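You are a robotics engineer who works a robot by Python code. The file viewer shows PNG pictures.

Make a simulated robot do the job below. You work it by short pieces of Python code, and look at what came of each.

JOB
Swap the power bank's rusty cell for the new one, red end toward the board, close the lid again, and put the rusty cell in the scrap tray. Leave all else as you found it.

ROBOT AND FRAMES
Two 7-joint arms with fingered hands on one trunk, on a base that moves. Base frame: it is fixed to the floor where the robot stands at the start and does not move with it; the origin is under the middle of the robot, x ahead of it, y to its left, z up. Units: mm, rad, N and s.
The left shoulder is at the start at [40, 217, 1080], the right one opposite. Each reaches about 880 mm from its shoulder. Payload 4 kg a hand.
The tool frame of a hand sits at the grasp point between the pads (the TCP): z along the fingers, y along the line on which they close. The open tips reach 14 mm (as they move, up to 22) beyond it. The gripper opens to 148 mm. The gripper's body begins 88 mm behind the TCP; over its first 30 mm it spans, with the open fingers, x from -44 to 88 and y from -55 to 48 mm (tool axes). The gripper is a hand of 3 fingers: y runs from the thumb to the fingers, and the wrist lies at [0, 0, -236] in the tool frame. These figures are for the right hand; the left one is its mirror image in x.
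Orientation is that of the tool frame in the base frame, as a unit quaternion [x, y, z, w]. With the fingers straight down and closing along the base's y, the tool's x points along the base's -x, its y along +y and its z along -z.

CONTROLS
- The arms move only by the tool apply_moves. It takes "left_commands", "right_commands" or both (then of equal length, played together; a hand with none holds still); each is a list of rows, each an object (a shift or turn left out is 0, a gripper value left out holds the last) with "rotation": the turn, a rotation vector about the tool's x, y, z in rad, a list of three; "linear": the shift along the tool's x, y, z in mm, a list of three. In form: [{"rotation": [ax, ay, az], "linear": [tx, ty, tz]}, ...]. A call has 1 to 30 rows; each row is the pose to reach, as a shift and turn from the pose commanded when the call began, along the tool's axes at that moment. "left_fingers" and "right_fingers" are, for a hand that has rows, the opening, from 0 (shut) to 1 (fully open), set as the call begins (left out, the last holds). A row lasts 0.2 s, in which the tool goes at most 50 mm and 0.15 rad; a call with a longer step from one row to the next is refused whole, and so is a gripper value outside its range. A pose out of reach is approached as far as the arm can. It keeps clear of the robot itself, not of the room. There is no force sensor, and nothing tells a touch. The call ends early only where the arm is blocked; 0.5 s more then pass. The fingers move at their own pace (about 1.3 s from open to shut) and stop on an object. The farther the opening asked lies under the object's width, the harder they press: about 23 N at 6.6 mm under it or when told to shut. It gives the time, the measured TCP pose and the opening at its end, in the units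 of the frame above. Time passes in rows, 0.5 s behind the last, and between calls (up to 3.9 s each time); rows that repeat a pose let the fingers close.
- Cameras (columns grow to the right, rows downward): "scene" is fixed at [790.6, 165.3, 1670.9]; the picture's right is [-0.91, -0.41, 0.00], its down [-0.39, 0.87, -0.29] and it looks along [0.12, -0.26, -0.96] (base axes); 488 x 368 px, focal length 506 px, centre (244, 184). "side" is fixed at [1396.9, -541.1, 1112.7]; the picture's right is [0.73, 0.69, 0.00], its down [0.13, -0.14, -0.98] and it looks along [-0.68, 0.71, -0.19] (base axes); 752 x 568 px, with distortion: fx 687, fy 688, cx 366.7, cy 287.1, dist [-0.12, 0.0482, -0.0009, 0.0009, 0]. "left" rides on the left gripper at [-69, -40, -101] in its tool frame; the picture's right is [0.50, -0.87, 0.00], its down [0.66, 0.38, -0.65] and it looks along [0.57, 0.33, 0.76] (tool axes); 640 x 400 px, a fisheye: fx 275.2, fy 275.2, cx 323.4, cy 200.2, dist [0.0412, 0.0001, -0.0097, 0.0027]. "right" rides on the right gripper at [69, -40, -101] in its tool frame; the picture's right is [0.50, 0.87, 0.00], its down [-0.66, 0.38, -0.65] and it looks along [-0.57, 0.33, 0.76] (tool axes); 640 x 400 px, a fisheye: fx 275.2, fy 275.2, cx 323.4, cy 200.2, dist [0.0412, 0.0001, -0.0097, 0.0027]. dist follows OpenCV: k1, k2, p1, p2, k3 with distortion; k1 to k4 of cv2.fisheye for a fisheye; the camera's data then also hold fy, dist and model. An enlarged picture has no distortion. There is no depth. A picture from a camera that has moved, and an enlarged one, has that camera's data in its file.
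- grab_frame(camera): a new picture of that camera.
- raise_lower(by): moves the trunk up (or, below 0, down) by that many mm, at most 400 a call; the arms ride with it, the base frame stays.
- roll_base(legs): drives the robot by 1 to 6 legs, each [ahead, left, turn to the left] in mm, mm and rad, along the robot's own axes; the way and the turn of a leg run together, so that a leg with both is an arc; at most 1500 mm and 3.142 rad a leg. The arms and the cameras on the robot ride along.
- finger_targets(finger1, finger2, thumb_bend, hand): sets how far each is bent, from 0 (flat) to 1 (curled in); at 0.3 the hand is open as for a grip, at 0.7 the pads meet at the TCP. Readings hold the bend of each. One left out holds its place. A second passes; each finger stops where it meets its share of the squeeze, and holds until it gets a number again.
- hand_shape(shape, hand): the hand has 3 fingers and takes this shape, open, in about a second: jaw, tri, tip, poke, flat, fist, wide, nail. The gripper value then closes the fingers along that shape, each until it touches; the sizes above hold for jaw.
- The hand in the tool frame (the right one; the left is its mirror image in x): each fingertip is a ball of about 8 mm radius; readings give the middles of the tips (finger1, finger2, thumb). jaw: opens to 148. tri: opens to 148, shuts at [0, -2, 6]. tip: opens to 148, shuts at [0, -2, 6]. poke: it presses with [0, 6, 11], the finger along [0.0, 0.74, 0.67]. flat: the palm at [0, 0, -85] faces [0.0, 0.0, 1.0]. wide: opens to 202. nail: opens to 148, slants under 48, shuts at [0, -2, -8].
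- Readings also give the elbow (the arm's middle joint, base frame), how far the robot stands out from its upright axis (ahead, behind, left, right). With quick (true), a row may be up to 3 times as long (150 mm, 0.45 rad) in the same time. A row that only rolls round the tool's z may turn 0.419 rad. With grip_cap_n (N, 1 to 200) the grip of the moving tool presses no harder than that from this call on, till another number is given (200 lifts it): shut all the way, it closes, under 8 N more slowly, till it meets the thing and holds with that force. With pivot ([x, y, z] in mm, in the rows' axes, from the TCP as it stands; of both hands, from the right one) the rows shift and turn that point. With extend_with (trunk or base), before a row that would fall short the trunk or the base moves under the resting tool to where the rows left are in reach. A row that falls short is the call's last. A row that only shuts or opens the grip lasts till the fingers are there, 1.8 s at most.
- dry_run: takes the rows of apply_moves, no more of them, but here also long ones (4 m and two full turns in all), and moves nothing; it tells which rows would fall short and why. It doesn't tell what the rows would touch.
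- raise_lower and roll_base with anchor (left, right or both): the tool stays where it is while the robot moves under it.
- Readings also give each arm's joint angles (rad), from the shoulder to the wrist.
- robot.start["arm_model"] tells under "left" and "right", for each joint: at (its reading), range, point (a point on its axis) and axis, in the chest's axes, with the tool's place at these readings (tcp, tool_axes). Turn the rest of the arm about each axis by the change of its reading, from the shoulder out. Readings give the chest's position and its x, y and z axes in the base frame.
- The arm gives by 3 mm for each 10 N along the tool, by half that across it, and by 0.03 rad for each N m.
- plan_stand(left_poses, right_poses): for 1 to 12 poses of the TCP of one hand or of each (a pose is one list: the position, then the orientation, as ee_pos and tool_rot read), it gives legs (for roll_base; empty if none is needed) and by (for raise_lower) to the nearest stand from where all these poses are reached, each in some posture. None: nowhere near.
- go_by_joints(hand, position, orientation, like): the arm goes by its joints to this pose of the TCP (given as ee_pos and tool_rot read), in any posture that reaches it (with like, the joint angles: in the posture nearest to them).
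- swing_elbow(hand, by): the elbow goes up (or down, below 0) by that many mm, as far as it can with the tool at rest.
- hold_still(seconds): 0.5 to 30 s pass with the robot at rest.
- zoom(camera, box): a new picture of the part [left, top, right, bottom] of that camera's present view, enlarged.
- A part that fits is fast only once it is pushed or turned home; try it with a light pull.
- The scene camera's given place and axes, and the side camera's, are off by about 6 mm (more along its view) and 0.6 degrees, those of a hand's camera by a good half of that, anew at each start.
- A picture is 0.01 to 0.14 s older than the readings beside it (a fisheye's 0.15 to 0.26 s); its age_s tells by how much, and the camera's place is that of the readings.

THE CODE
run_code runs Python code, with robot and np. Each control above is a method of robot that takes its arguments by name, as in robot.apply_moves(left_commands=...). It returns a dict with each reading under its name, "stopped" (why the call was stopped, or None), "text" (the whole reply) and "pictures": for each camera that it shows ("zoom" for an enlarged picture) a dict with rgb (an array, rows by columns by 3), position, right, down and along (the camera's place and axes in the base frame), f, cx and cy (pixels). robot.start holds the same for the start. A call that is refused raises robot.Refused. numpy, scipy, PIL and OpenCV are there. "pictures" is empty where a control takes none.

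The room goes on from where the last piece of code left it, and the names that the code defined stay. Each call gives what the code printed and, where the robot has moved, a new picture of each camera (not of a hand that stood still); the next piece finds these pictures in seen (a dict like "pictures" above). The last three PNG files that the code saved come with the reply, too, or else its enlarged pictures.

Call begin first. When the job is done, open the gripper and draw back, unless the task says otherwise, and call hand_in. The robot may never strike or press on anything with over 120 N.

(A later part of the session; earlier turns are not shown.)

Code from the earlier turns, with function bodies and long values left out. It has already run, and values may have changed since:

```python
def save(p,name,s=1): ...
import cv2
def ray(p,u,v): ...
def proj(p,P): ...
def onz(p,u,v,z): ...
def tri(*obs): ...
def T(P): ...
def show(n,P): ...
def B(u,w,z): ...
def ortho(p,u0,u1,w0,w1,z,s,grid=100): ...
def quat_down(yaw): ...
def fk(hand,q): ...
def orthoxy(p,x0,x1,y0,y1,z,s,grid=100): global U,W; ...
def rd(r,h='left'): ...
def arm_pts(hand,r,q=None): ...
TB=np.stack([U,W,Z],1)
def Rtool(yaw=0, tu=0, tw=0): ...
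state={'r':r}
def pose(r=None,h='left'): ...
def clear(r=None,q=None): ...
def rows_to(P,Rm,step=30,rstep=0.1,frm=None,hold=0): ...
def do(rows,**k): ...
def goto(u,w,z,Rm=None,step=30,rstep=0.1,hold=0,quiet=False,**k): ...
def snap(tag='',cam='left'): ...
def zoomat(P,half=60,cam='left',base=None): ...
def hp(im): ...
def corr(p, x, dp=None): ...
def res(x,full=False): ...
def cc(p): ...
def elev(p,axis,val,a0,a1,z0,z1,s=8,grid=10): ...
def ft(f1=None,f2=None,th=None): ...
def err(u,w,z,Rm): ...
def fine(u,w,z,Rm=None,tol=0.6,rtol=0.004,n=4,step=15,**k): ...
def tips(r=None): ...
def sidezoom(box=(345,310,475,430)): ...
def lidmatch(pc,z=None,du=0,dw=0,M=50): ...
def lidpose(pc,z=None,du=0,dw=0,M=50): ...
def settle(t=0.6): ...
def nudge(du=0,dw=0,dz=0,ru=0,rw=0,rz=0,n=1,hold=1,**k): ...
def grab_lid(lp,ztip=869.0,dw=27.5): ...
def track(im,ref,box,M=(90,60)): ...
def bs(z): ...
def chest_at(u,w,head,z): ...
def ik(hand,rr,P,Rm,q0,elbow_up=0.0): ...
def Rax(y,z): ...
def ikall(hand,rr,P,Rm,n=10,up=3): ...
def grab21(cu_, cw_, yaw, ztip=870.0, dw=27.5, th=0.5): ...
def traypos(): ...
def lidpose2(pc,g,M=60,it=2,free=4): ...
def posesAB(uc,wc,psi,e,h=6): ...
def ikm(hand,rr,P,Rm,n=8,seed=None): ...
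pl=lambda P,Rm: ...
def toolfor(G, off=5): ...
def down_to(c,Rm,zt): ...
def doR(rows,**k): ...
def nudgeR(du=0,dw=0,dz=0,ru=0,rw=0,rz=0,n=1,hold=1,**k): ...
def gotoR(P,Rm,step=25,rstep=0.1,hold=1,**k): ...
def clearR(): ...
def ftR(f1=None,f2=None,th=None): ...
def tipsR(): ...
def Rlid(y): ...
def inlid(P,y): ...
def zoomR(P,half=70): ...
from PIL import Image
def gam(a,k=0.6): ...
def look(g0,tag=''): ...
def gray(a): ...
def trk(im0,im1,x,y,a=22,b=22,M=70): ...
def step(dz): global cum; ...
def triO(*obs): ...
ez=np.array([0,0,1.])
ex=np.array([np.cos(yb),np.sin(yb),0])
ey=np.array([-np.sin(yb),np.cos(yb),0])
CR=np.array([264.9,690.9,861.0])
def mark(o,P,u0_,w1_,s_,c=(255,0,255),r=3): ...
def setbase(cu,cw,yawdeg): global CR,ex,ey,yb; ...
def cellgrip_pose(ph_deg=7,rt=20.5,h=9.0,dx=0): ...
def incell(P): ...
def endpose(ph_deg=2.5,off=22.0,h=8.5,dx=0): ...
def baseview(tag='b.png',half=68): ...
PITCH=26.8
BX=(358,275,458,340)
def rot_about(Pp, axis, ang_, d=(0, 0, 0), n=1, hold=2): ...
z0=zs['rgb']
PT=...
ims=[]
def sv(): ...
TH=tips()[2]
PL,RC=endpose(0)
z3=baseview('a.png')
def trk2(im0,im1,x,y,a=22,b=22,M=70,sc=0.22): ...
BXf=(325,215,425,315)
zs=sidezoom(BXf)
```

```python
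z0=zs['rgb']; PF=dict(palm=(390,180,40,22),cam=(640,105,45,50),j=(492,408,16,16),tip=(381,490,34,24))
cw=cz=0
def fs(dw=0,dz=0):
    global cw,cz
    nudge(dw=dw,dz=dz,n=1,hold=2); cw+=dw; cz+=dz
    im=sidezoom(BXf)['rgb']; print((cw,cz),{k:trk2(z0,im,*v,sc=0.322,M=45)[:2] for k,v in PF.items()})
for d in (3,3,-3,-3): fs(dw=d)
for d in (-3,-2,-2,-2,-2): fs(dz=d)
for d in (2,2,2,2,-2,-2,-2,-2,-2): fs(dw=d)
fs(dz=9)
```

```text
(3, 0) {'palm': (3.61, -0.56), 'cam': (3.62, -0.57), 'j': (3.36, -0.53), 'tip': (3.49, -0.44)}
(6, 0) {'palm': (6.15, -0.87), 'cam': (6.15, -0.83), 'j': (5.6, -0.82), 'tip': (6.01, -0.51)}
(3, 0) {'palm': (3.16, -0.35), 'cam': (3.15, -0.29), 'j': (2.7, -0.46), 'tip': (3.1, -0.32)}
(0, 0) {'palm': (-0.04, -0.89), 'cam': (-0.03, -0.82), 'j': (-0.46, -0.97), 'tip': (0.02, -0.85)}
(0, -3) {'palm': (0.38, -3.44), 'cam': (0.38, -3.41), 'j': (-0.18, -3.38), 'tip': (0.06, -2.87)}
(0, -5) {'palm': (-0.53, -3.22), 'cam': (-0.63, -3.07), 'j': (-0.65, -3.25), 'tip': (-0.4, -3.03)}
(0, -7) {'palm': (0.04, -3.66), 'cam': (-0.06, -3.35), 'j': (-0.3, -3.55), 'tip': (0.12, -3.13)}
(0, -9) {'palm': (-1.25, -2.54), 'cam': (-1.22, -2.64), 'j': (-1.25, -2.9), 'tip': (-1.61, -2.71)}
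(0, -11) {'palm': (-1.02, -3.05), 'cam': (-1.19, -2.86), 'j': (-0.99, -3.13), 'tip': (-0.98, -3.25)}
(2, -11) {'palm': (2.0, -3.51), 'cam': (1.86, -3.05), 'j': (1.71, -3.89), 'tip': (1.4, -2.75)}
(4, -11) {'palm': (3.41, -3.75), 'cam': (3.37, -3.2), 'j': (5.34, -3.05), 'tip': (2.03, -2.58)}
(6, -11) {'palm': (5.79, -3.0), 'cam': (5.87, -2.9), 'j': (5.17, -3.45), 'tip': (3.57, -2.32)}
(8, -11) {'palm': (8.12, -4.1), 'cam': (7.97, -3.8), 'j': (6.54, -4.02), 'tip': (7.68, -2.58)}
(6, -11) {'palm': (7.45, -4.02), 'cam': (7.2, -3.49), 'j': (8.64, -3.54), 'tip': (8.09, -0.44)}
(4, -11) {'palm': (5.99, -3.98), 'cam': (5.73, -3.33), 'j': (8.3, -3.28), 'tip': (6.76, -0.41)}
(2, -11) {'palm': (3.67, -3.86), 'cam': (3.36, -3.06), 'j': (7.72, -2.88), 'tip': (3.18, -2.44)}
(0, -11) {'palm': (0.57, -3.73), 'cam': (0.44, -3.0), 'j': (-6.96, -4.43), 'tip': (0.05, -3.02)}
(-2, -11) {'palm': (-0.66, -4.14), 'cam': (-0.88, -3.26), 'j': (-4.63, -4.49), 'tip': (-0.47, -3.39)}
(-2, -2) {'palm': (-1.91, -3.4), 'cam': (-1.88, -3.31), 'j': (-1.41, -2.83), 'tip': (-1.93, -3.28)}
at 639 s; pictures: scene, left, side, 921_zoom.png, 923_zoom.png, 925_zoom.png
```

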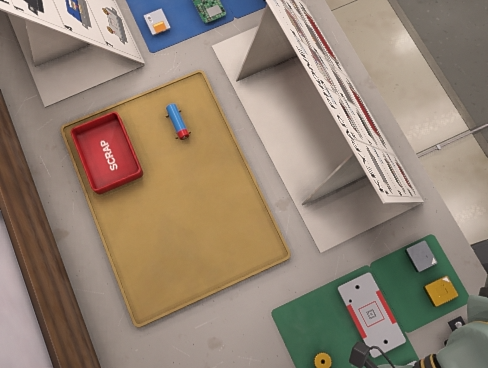

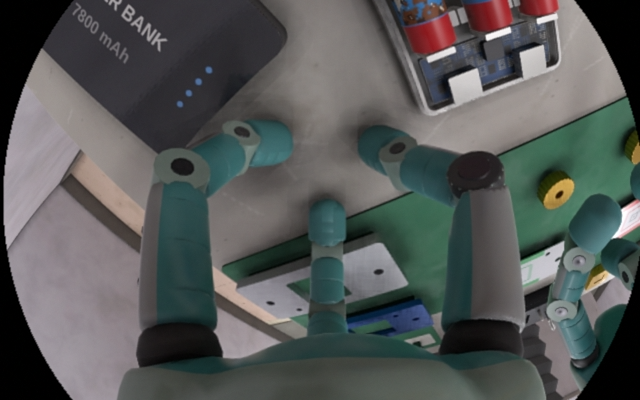

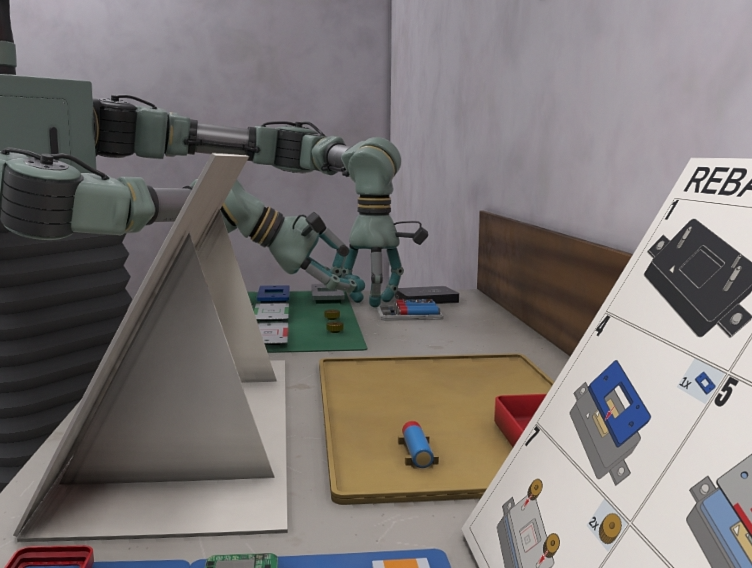

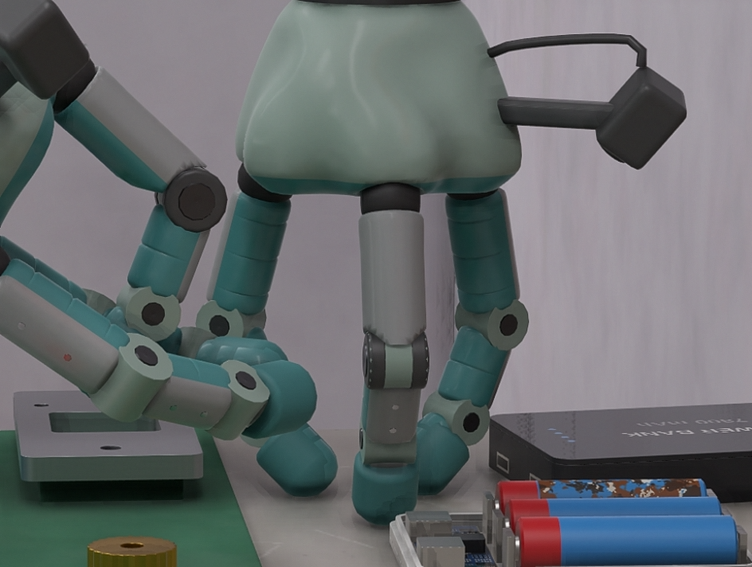

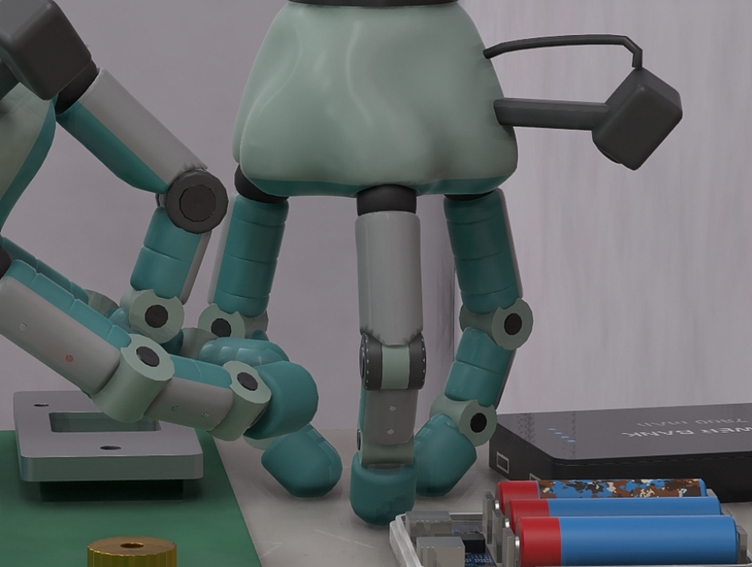

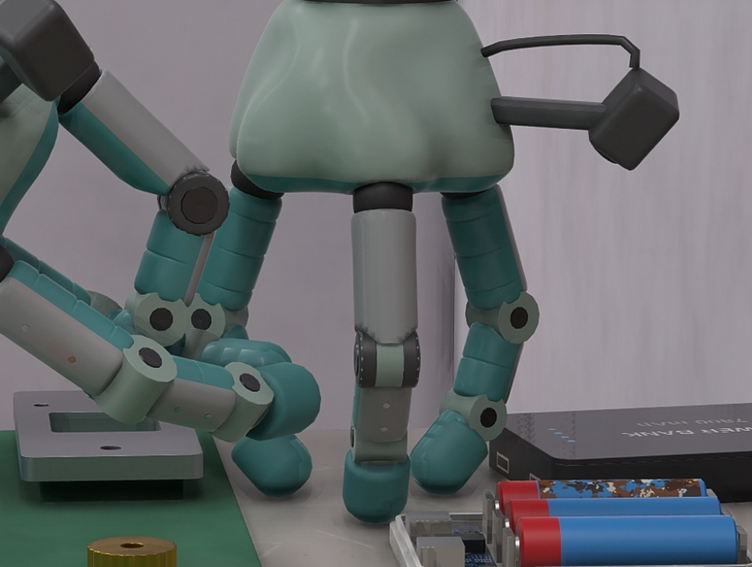

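```python
nudge(dz=35,n=3,hold=1)
def pinchpose(ph_deg=11,dx=0,hin=10.3,xin=14.6,yin=8.4):
    # fingers 1+2 across the cell; tool y = +ex (toward board); inner finger (in groove) at +ey
    ph=np.radians(ph_deg); yL=ex.copy(); zL=ey*np.sin(ph)-ez*np.cos(ph); xL=np.cross(yL,zL)
    sg=np.sign(xL@ey)
    Pin=CR+ey*PITCH/2+ez*hin+ex*dx
    return Pin-sg*xin*xL-yin*yL-6*zL, TB@np.stack([xL,yL,zL],1), sg
PL,RC,sg=pinchpose(); print(PL,sg)
goto(*(PL+[0,0,28]),RC,step=20,rstep=0.15,hold=2); settle()
# left hand: finger1 at -x, finger2 at +x
inner,outer=(0,1) if sg<0 else (1,0)
b=[0,0]; b[inner]=0.654; b[outer]=0.615
ft(b[0],b[1],0.35); settle(0.5); print(state['r']['left_fingertips'],inner)
goto(*(PL+[0,0,14]),RC,step=10,rstep=0.1,hold=2); settle()
z3=baseview('a.png'); print(incell(tips()))
```

```text
[253.87 716.46 874.4 ] 1.0
t 642.7 stopped None | robot [109.1, -118.2, 0.158] uw [159.92 -17.35] trunk [-340.0, 166.0]
left tcp uwz [255.2  716.01 903.  ] y [-0.031, -1.0, -0.002] z [0.185, -0.004, -0.983] grip 30.8 elbow [  11.46  514.27 1117.  ] q [1.346, 0.78, -1.206, 0.969, -2.255, 1.819, 0.243]
clear [526, 428, 420]
[0.61, 0.65, 0.37] [[-22.5, 11.4, 5.9], [15.1, 9.0, 5.8], [-0.1, -74.9, 6.0]] 75.3 None
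[[-22.5, 11.4, 5.9], [15.1, 9.0, 5.8], [-0.2, -76.2, 5.7]] 1
t 646.2 stopped None | robot [109.1, -118.2, 0.158] uw [159.92 -17.35] trunk [-340.0, 166.0]
left tcp uwz [252.98 716.73 887.6 ] y [-0.033, -0.999, -0.002] z [0.194, -0.005, -0.981] grip 76.0 elbow [  13.33  516.83 1106.8 ] q [1.314, 0.78, -1.194, 0.96, -2.243, 1.785, 0.244]
clear [527, 431, 425]
[[  2.7 -23.9  16.3]
 [  0.5  13.   23.7]
 [-84.8  -1.7  21. ]]
at 647 s; pictures: scene, left, side, a.png
```

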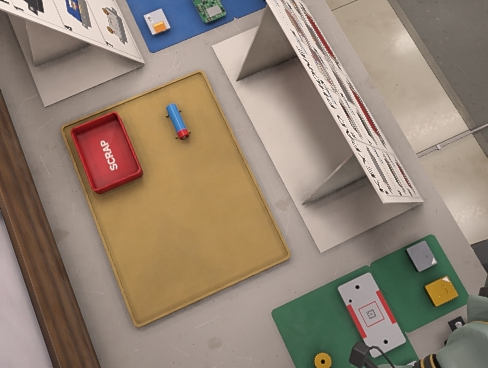

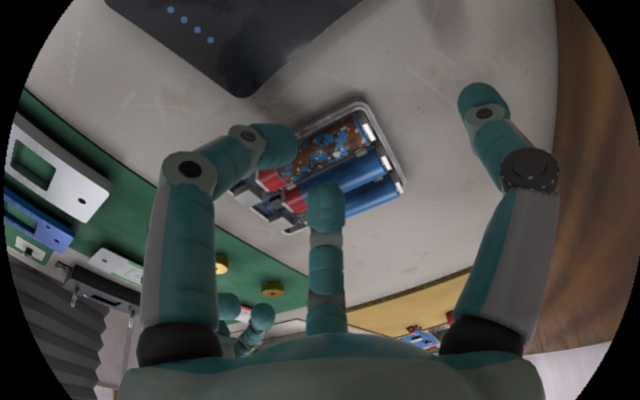

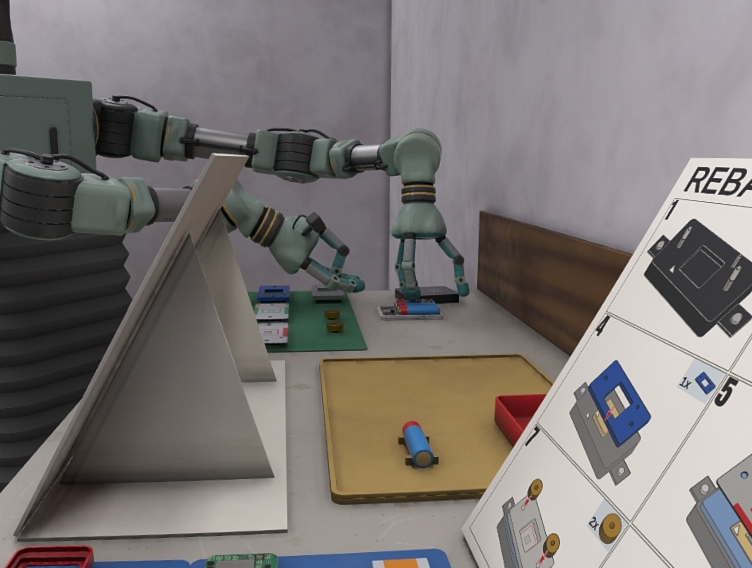

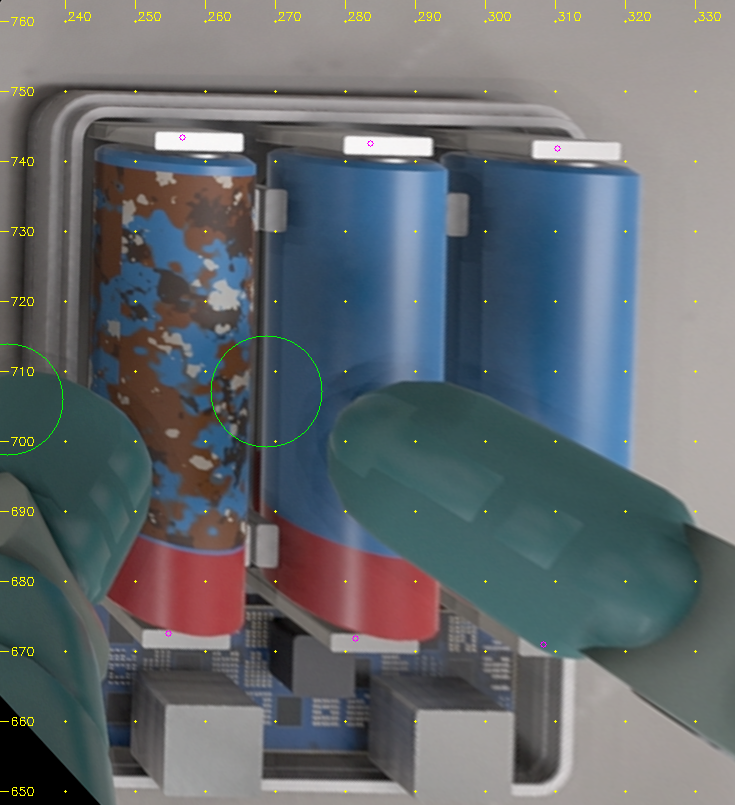

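```python
setbase(256.3,708.3,-91.7)
nudge(du=1.0,dz=-9,n=2,hold=2); settle(); print(incell(tips()))
nudge(dz=-5.5,n=2,hold=2); settle(); print(incell(tips()))
BX=(358,275,458,340)
zs=sidezoom(BX); z0=zs['rgb']; ims=[gam(z0,0.8)[100:400,100:720]]
PT=dict(mid=(560,255,30,12),base=(615,355,22,22),baseU=(180,355,22,22),baseFar=(155,275,14,14),rustR=(310,232,24,10))
def lv():
    z3=cc(zoomat(B(*(CR+[0,0,4])),45)); return gam(z3['rgb'],0.8)
a0=lv()
ft(0.66,None); settle(0.5); print(incell(tips()))
ft(0.72,0.72); settle(0.8); print(state['r']['left_bend'],incell(tips())); sv(); a1=lv()
Image.fromarray(np.hstack([a0,a1])).save('a.png'); Image.fromarray(np.vstack(ims)).save('b.png')
```

```text
[[  3.6 -23.6   7.4]
 [  1.3  13.3  14.8]
 [-83.9  -1.4  12.1]]
[[  1.9 -21.8   3.1]
 [  1.7  15.4  10.5]
 [-85.6   0.4   7.9]]
[0.64, 0.64, 0.36] [[-16.0, 7.9, 6.4], [13.9, 14.2, 7.3], [-0.2, -76.2, 5.7]] 70.3 None
[[ -0.7 -10.2   6.9]
 [ -8.7  17.2  11.6]
 [-84.1  -0.6   7.2]]
[0.69, 0.64, 0.36] [[-10.5, -0.9, 7.3], [13.3, 10.1, 9.0], [-0.2, -76.2, 5.7]] 60.8 None
[0.69, 0.64, 0.36] [[ -8.8  -9.1   6.1]
 [  2.2  14.5   9.3]
 [-84.1   0.8   9.8]]
{'mid': (1.3, 0.0), 'base': (0.2, -0.2), 'baseU': (0.2, 0.2), 'baseFar': (1.3, 0.2), 'rustR': (0.0, 0.0)}
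at 655 s; pictures: scene, left, side, a.png, b.png
```

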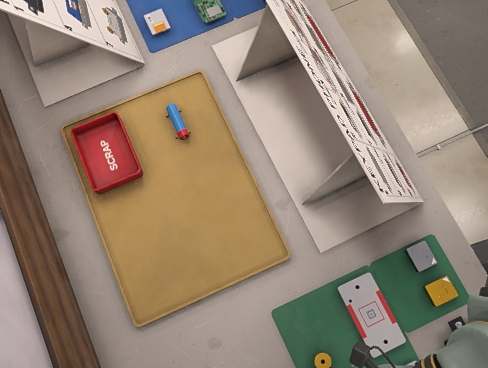

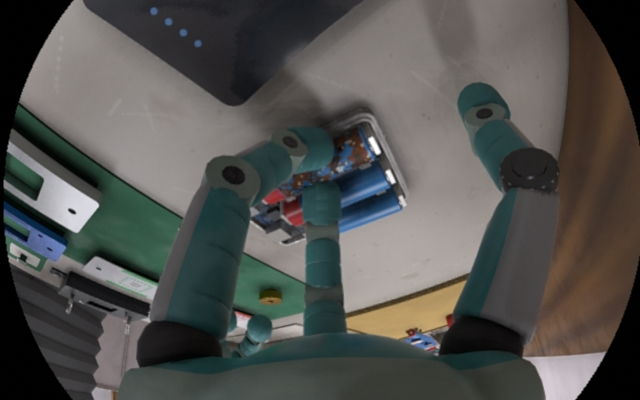

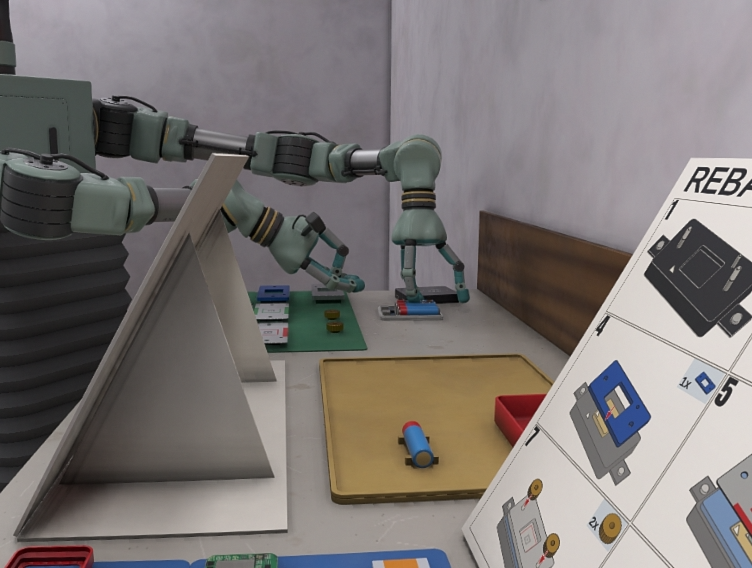

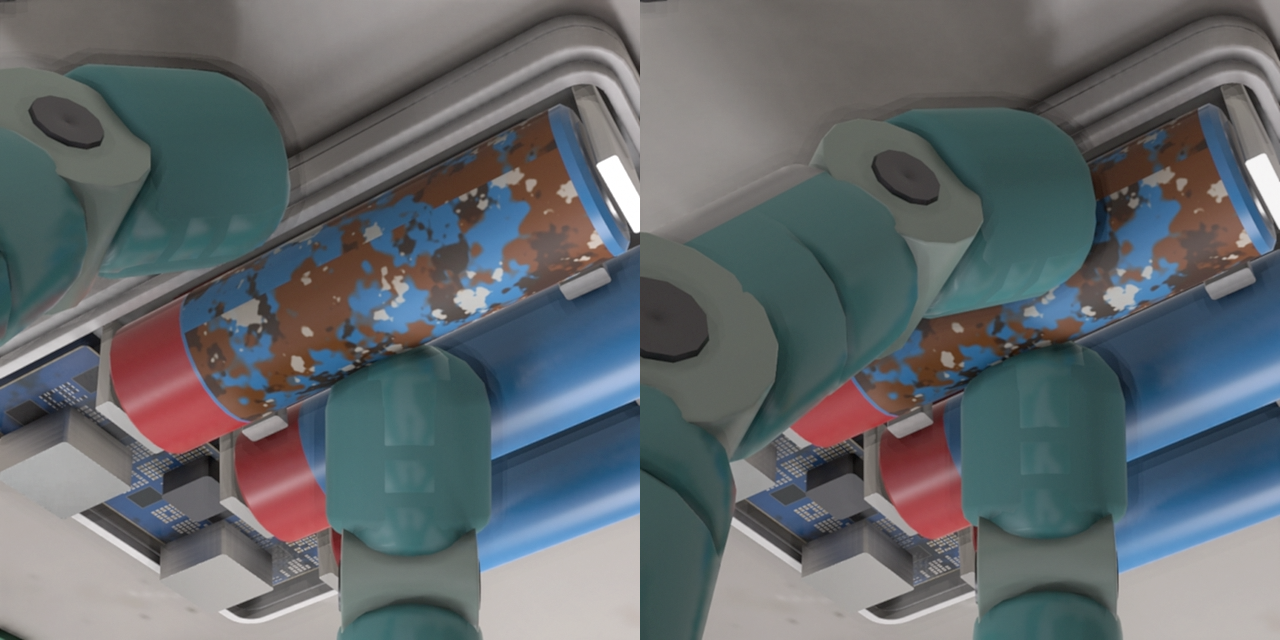

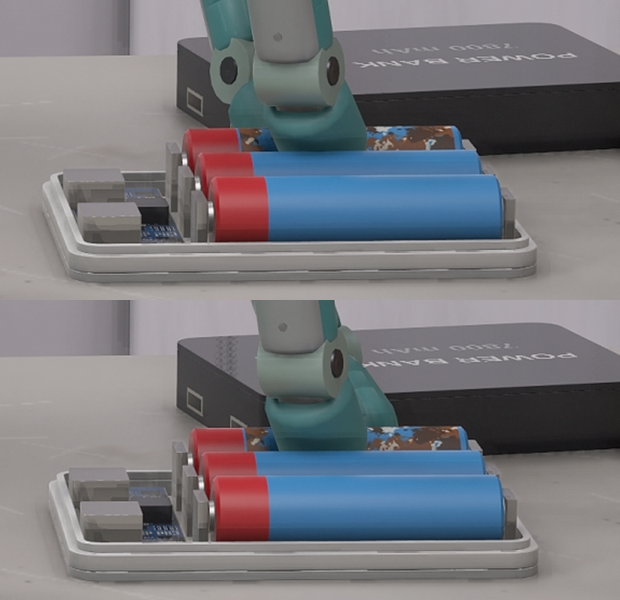

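```python
ims=[]
for i in range(3):
    nudge(dz=2.5,n=1,hold=2); print(state['r']['left_bend'],state['r']['left_fingertips'][:2],T(pose()[0])); sv()
a1=lv(); Image.fromarray(a1).save('a.png'); Image.fromarray(np.vstack(ims)).save('b.png')
```

```text
[0.69, 0.64, 0.36] [[-10.5, -0.9, 7.3], [12.2, 10.7, 8.8]] [254.24 717.57 877.9 ]
{'mid': (0.9, 0.0), 'base': (-1.8, 0.0), 'baseU': (-1.8, 0.9), 'baseFar': (0.9, 0.9), 'rustR': (-0.2, 0.4)}
[0.69, 0.64, 0.36] [[-10.5, -0.9, 7.3], [11.2, 12.4, 8.7]] [254.07 717.15 875.9 ]
{'mid': (-0.2, 0.0), 'base': (-8.1, -0.2), 'baseU': (-8.4, 2.6), 'baseFar': (-2.9, -9.0), 'rustR': (-1.8, 1.3)}
[0.71, 0.66, 0.36] [[-7.4, -2.8, 4.9], [8.6, 12.9, 8.2]] [254.39 718.62 881.5 ]
{'mid': (-11.9, -1.1), 'base': (-13.2, 7.7), 'baseU': (-7.9, 14.1), 'baseFar': (-12.3, -2.6), 'rustR': (-4.2, 2.6)}
at 657 s; pictures: scene, left, side, a.png, b.png
```

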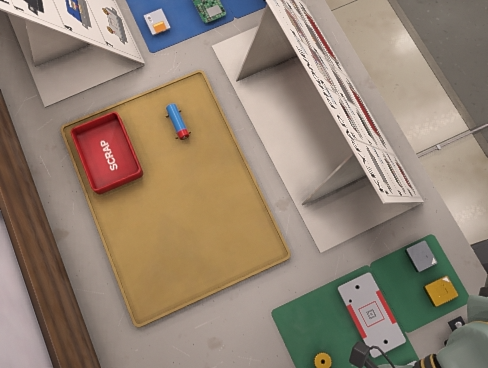

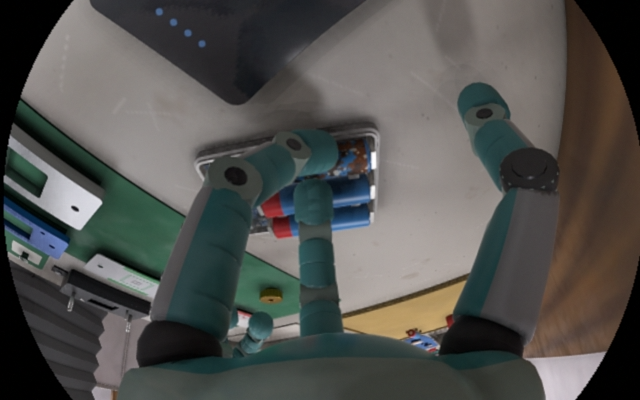

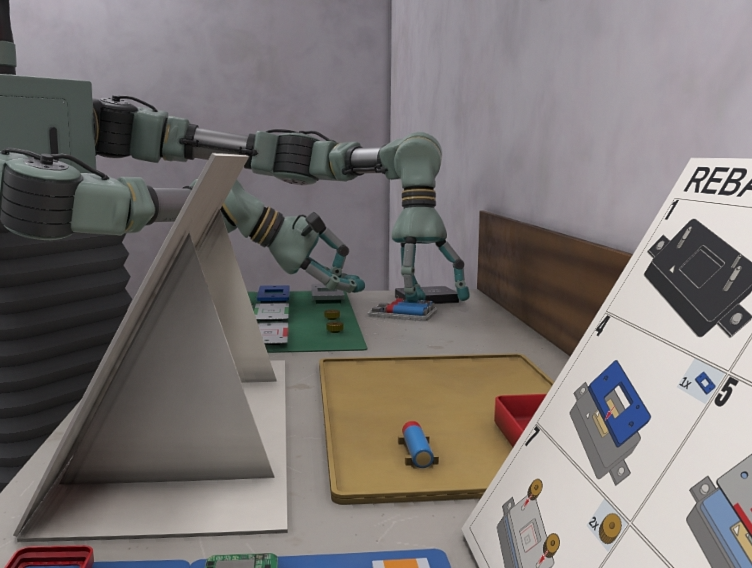

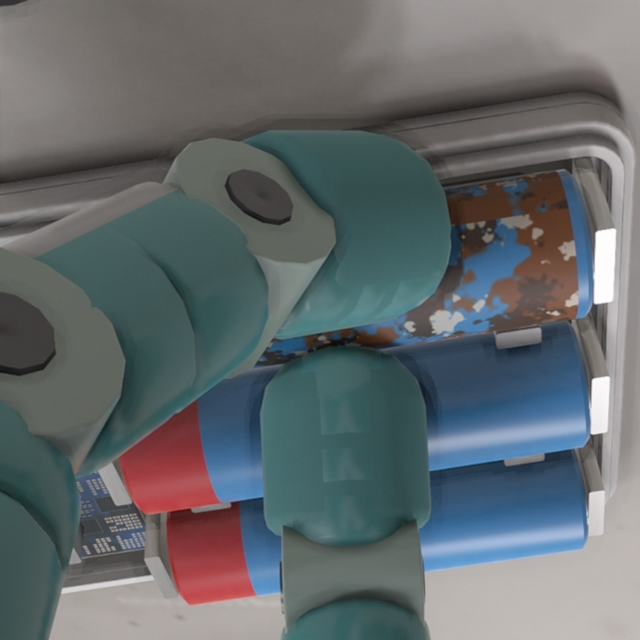

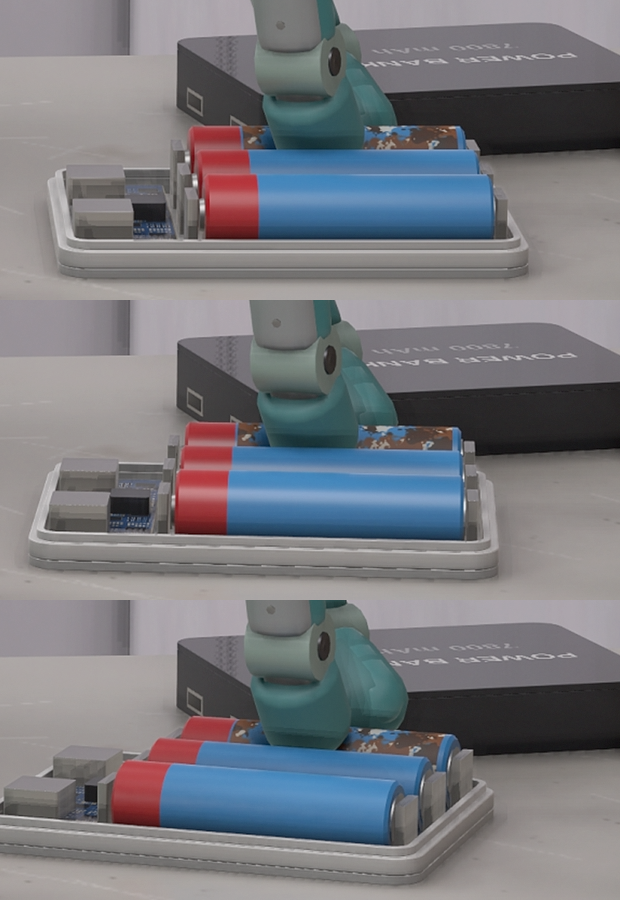

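```python
nudge(dz=-5,n=2,hold=2)
ft(0.60,0.63); settle(0.5)
nudge(dz=30,n=4,hold=1)
ft(0.58,0.58,0.58)
goto(265,700,925,Rtool(np.radians(150)),step=20,rstep=0.12,hold=2); settle()
z3=cc(zoomat(B(270,690,862),70))
Image.fromarray(gam(ortho(z3,190,350,615,775,865.3,5,10),0.8)).save('a.png')
```

```text
[0.6, 0.64, 0.36] [[-24.0, 7.9, 6.9], [7.8, 16.9, 10.1], [-0.2, -76.2, 5.7]] 72.9 None
[0.57, 0.57, 0.57] [[-27.7, 15.8, 5.9], [26.5, 15.9, 6.7], [0.0, -34.0, 6.8]] 41.5 None
t 664.2 stopped None | robot [109.1, -118.2, 0.158] uw [159.92 -17.35] trunk [-340.0, 166.0]
left tcp uwz [267.75 700.56 924.4 ] y [-0.495, -0.869, -0.0] z [-0.002, 0.002, -1.0] grip 40.5 elbow [  48.39  518.48 1150.8 ] q [1.497, 0.693, -1.447, 0.948, -2.29, 1.948, -0.208]
clear [495, 376, 374]
at 665 s; pictures: scene, left, side, a.png
```

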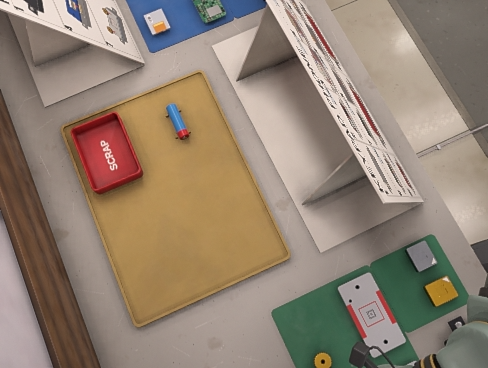

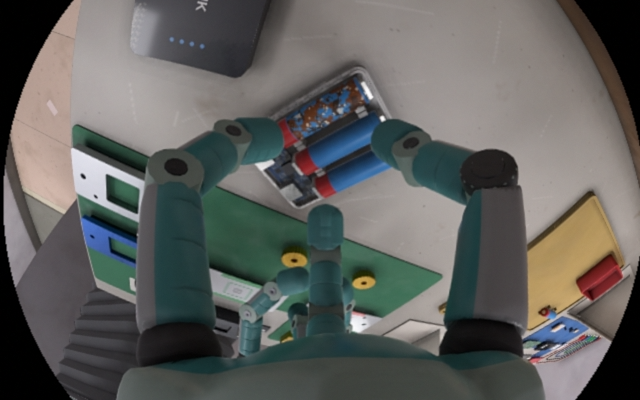

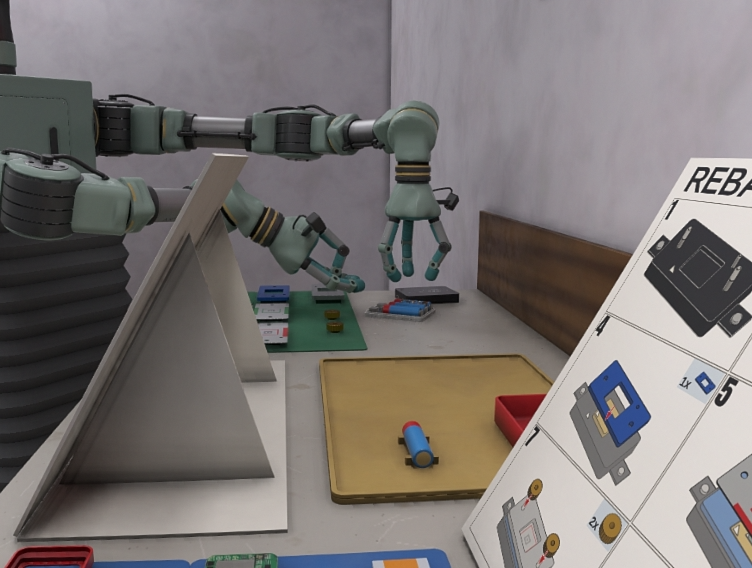

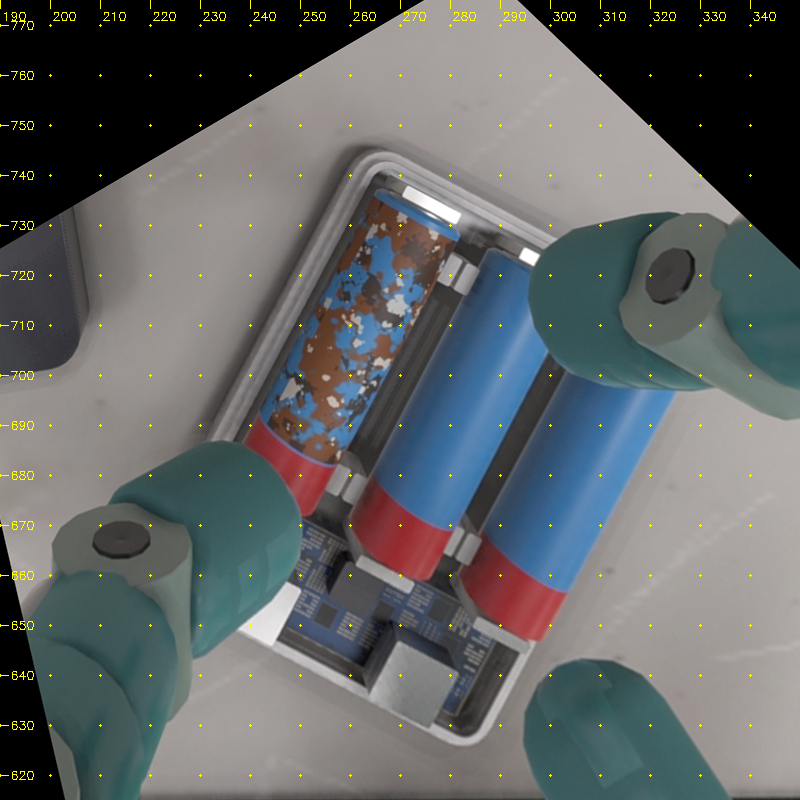

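```python
setbase(260.1,702.9,-117.4); PITCH=26.5
ft(0.625,0.625,0.66); settle(0.5); f_=np.array(state['r']['left_fingertips']); print(f_)
yawH=np.radians(242.6); RT=Rtool(yawH)
Pt=CR+ey*(PITCH/2-f_[2,1]*1.0)
print(Pt, (f_[0,1]+f_[1,1])/2-f_[2,1])
goto(Pt[0],Pt[1],900,RT,step=15,rstep=0.15,hold=2); settle()
z3=cc(zoomat(B(*(CR+ey*26)),70))
def baseview(tag='a.png',half=70,z3=None,s_=6):
    z3=z3 or cc(zoomat(B(*(CR+ey*24+[0,0,3])),half))
    c=CR+ey*PITCH+ex*6; u0_=c[0]-68; w1_=c[1]+68
    o=gam(ortho(z3,u0_,u0_+136,w1_-136,w1_,865.3,s_,10),0.8)
    mark(o,[CR+ey*PITCH*k+ex*35.2*sg for k in range(3) for sg in (1,-1)],u0_,w1_,s_)
    mark(o,tips(),u0_,w1_,s_,(0,255,0),8*s_)
    Image.fromarray(o).save(tag); return z3
baseview(); print(incell(tips()))
```

```text
[0.62, 0.62, 0.66] [[-20.7, 11.7, 5.3], [20.2, 12.0, 6.1], [-0.2, -15.4, 6.4]] 18.5 None
[[-20.7  11.7   5.3]
 [ 20.2  12.    6.1]
 [ -0.2 -15.4   6.4]]
[285.54 689.72 861.  ] 27.25
t 669.1 stopped None | robot [109.1, -118.2, 0.158] uw [159.92 -17.35] trunk [-340.0, 166.0]
left tcp uwz [283.12 688.88 897.6 ] y [0.885, -0.465, -0.003] z [-0.004, -0.002, -1.0] grip 18.5 elbow [  62.36  511.29 1115.7 ] q [1.382, 0.648, -1.246, 0.956, -2.485, 2.032, 1.381]
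clear [480, 354, 354]
[[ 22.7  38.4  31.6]
 [-18.2  39.   30.7]
 [  2.   11.5  30.5]]
at 670 s; pictures: scene, left, side, a.png
```

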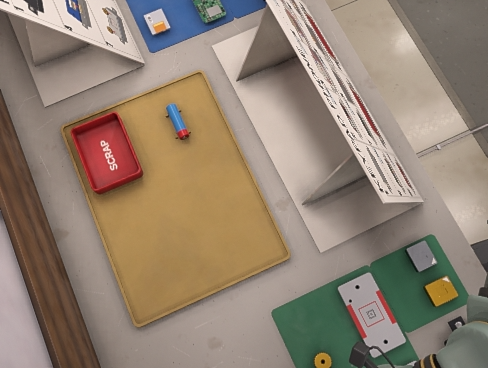

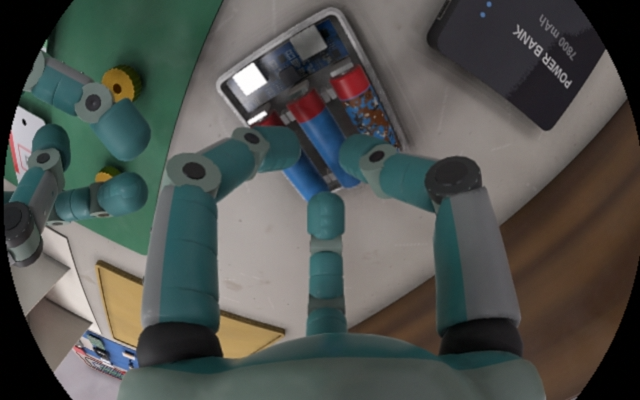

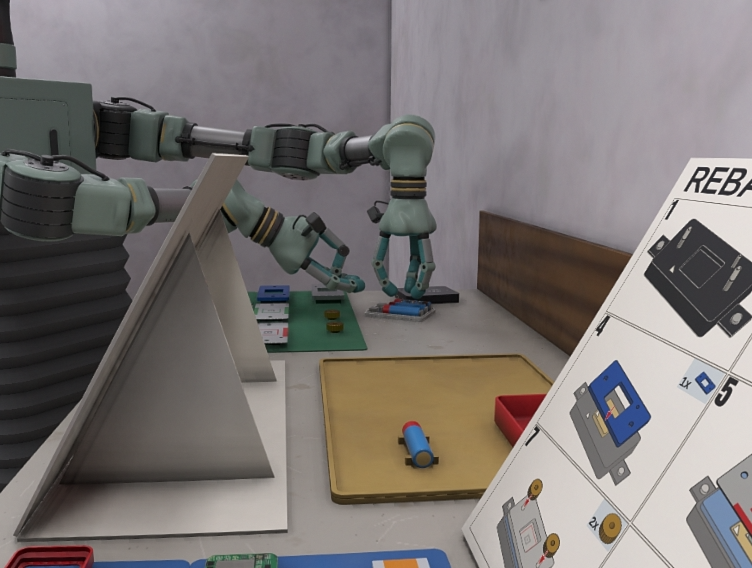

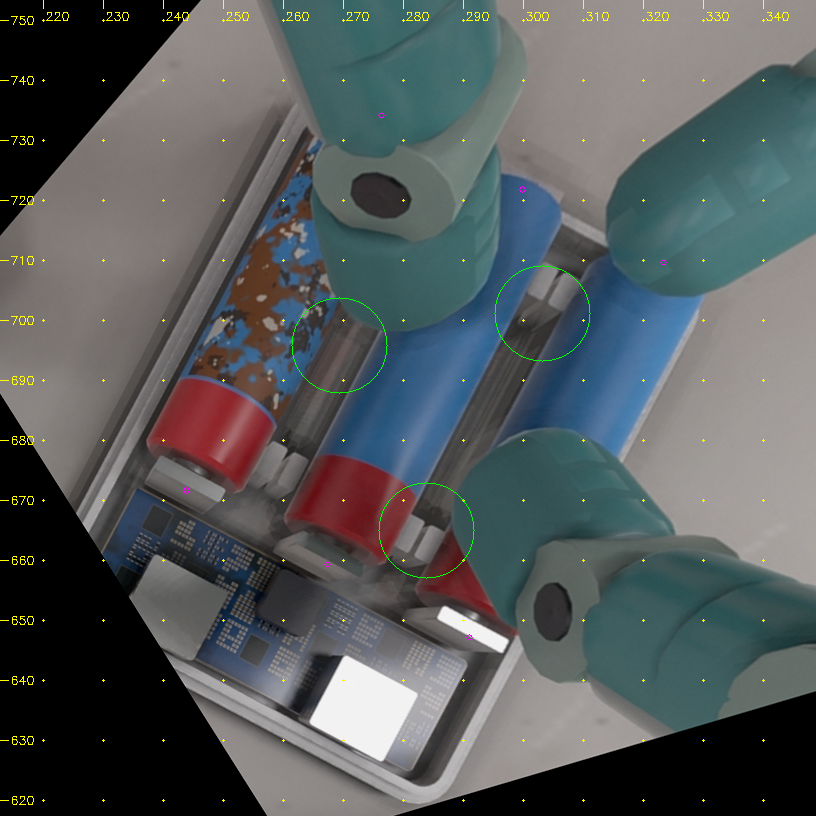

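```python
nudgeR(du=5,dw=-60,dz=20,n=4,hold=1)
d=1.3*ey-2*ex
nudge(d[0],d[1],-14,n=3,hold=2); settle(); print(incell(tips()))
nudge(dz=-3,n=1,hold=2); settle(); print(incell(tips()))
nudge(dz=-3,n=1,hold=2); settle(); print(incell(tips()))
Mc=CR+ey*PITCH
rot_about(Mc,ez,np.radians(-31),d=(3,-15,0),n=8); settle()
c1=Mc+[3,-15,0]; setbase(0,0,-148.4); CR=c1-ey*PITCH
baseview(); print(incell(tips()))
```

```text
[[ 20.2  39.6  19.4]
 [-20.7  40.2  18.5]
 [ -0.5  12.6  18.3]]
[[ 21.5  40.5  14.6]
 [-19.4  41.1  13.7]
 [  0.8  13.5  13.5]]
[[ 19.8  39.5  11.5]
 [-20.   40.9  12.4]
 [ -0.   13.2  12.7]]
[[ 18.4  41.4  14. ]
 [-21.7  41.1  13.8]
 [ -0.9  13.2  13.8]]
at 679 s; pictures: scene, right, left, side, a.png
```

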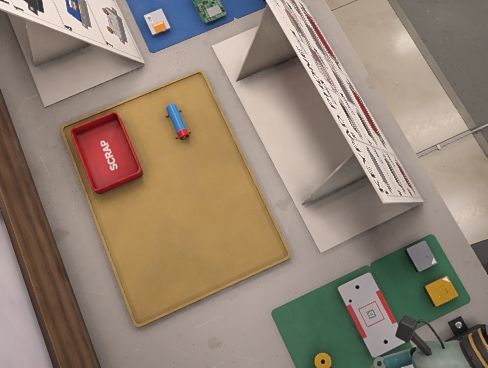

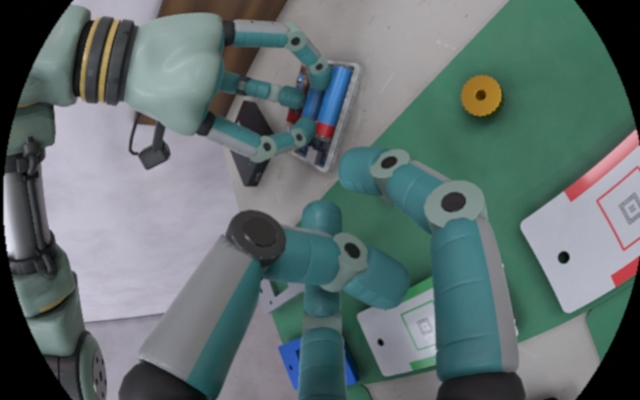

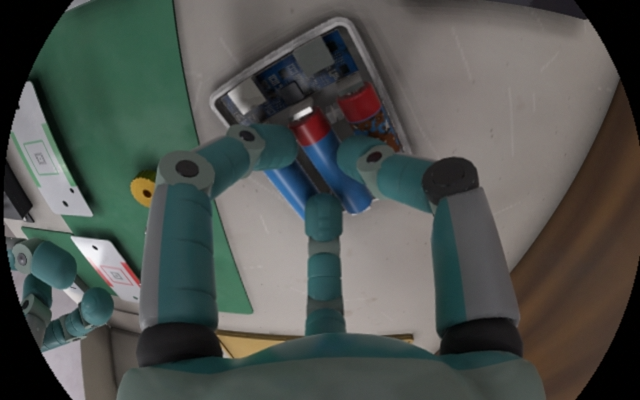

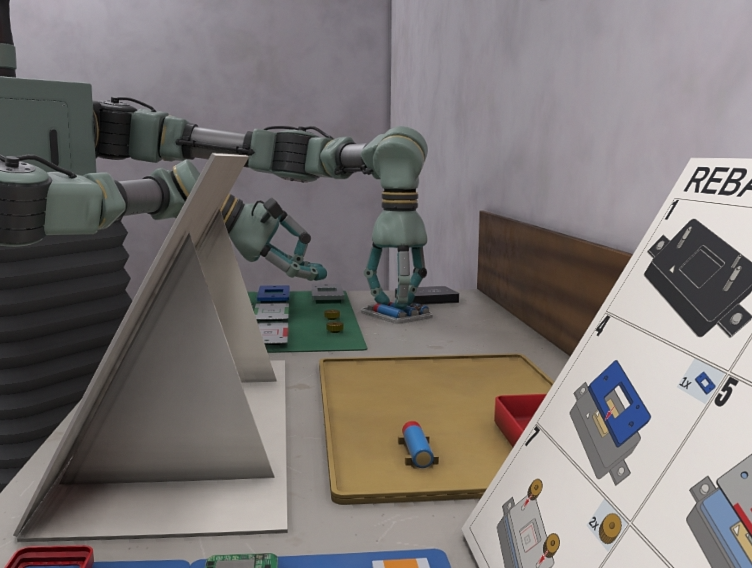

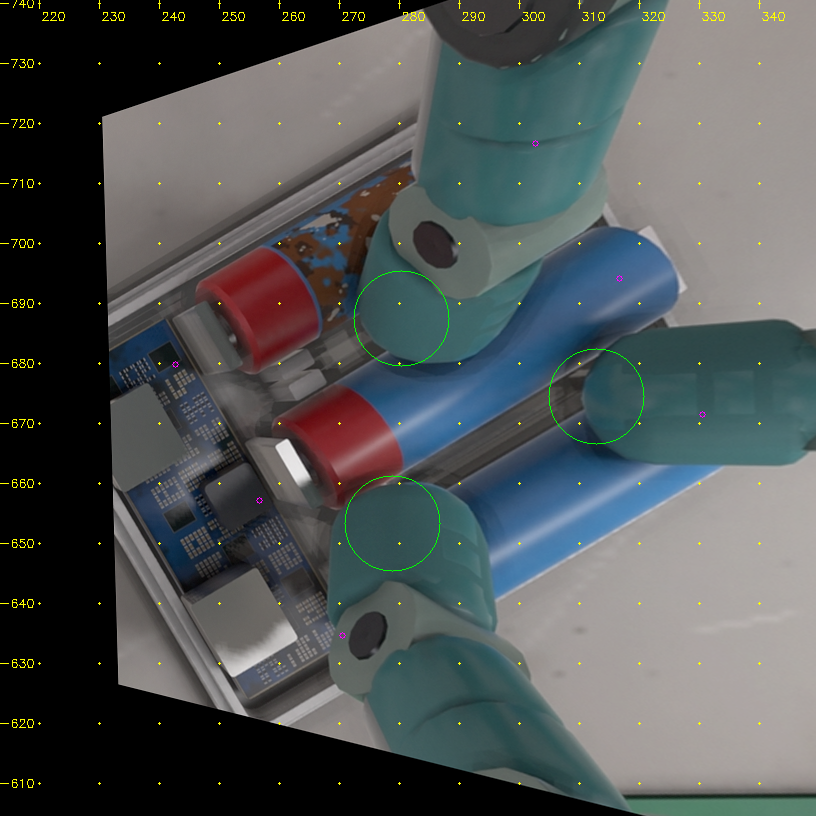

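```python
c1=c1-7.5*ex
rot_about(c1,ez,np.radians(-31.6),d=(-8,-17,0),n=8); settle()
nudge(dz=30,n=4,hold=1)
setbase(0,0,-180); CR=c1+[-8,-17,0]-ey*PITCH
ft(0.615,0.615,0.35)
goto(CR[0]+8,CR[1],915,Rtool(np.radians(90)),step=15,rstep=0.15,hold=2); settle()
baseview(); print(CR,incell(tips()))
```

```text
[0.61, 0.61, 0.36] [[-21.6, 11.8, 5.7], [21.3, 12.1, 6.4], [0.2, -76.1, 5.3]] 75.6 None
t 688.2 stopped None | robot [109.1, -118.2, 0.158] uw [159.92 -17.35] trunk [-340.0, 166.0]
left tcp uwz [292.54 687.81 915.9 ] y [-1.0, -0.002, 0.002] z [-0.002, -0.005, -1.0] grip 75.7 elbow [  69.97  516.87 1165.8 ] q [1.578, 0.641, -1.656, 0.934, -2.08, 1.824, -1.155]
clear [477, 349, 347]
[285.02 689.13 861.  ] [[  4.3 -20.1  49.1]
 [  4.4  22.8  48.6]
 [-83.7   1.3  49.5]]
at 689 s; pictures: scene, left, side, a.png
```

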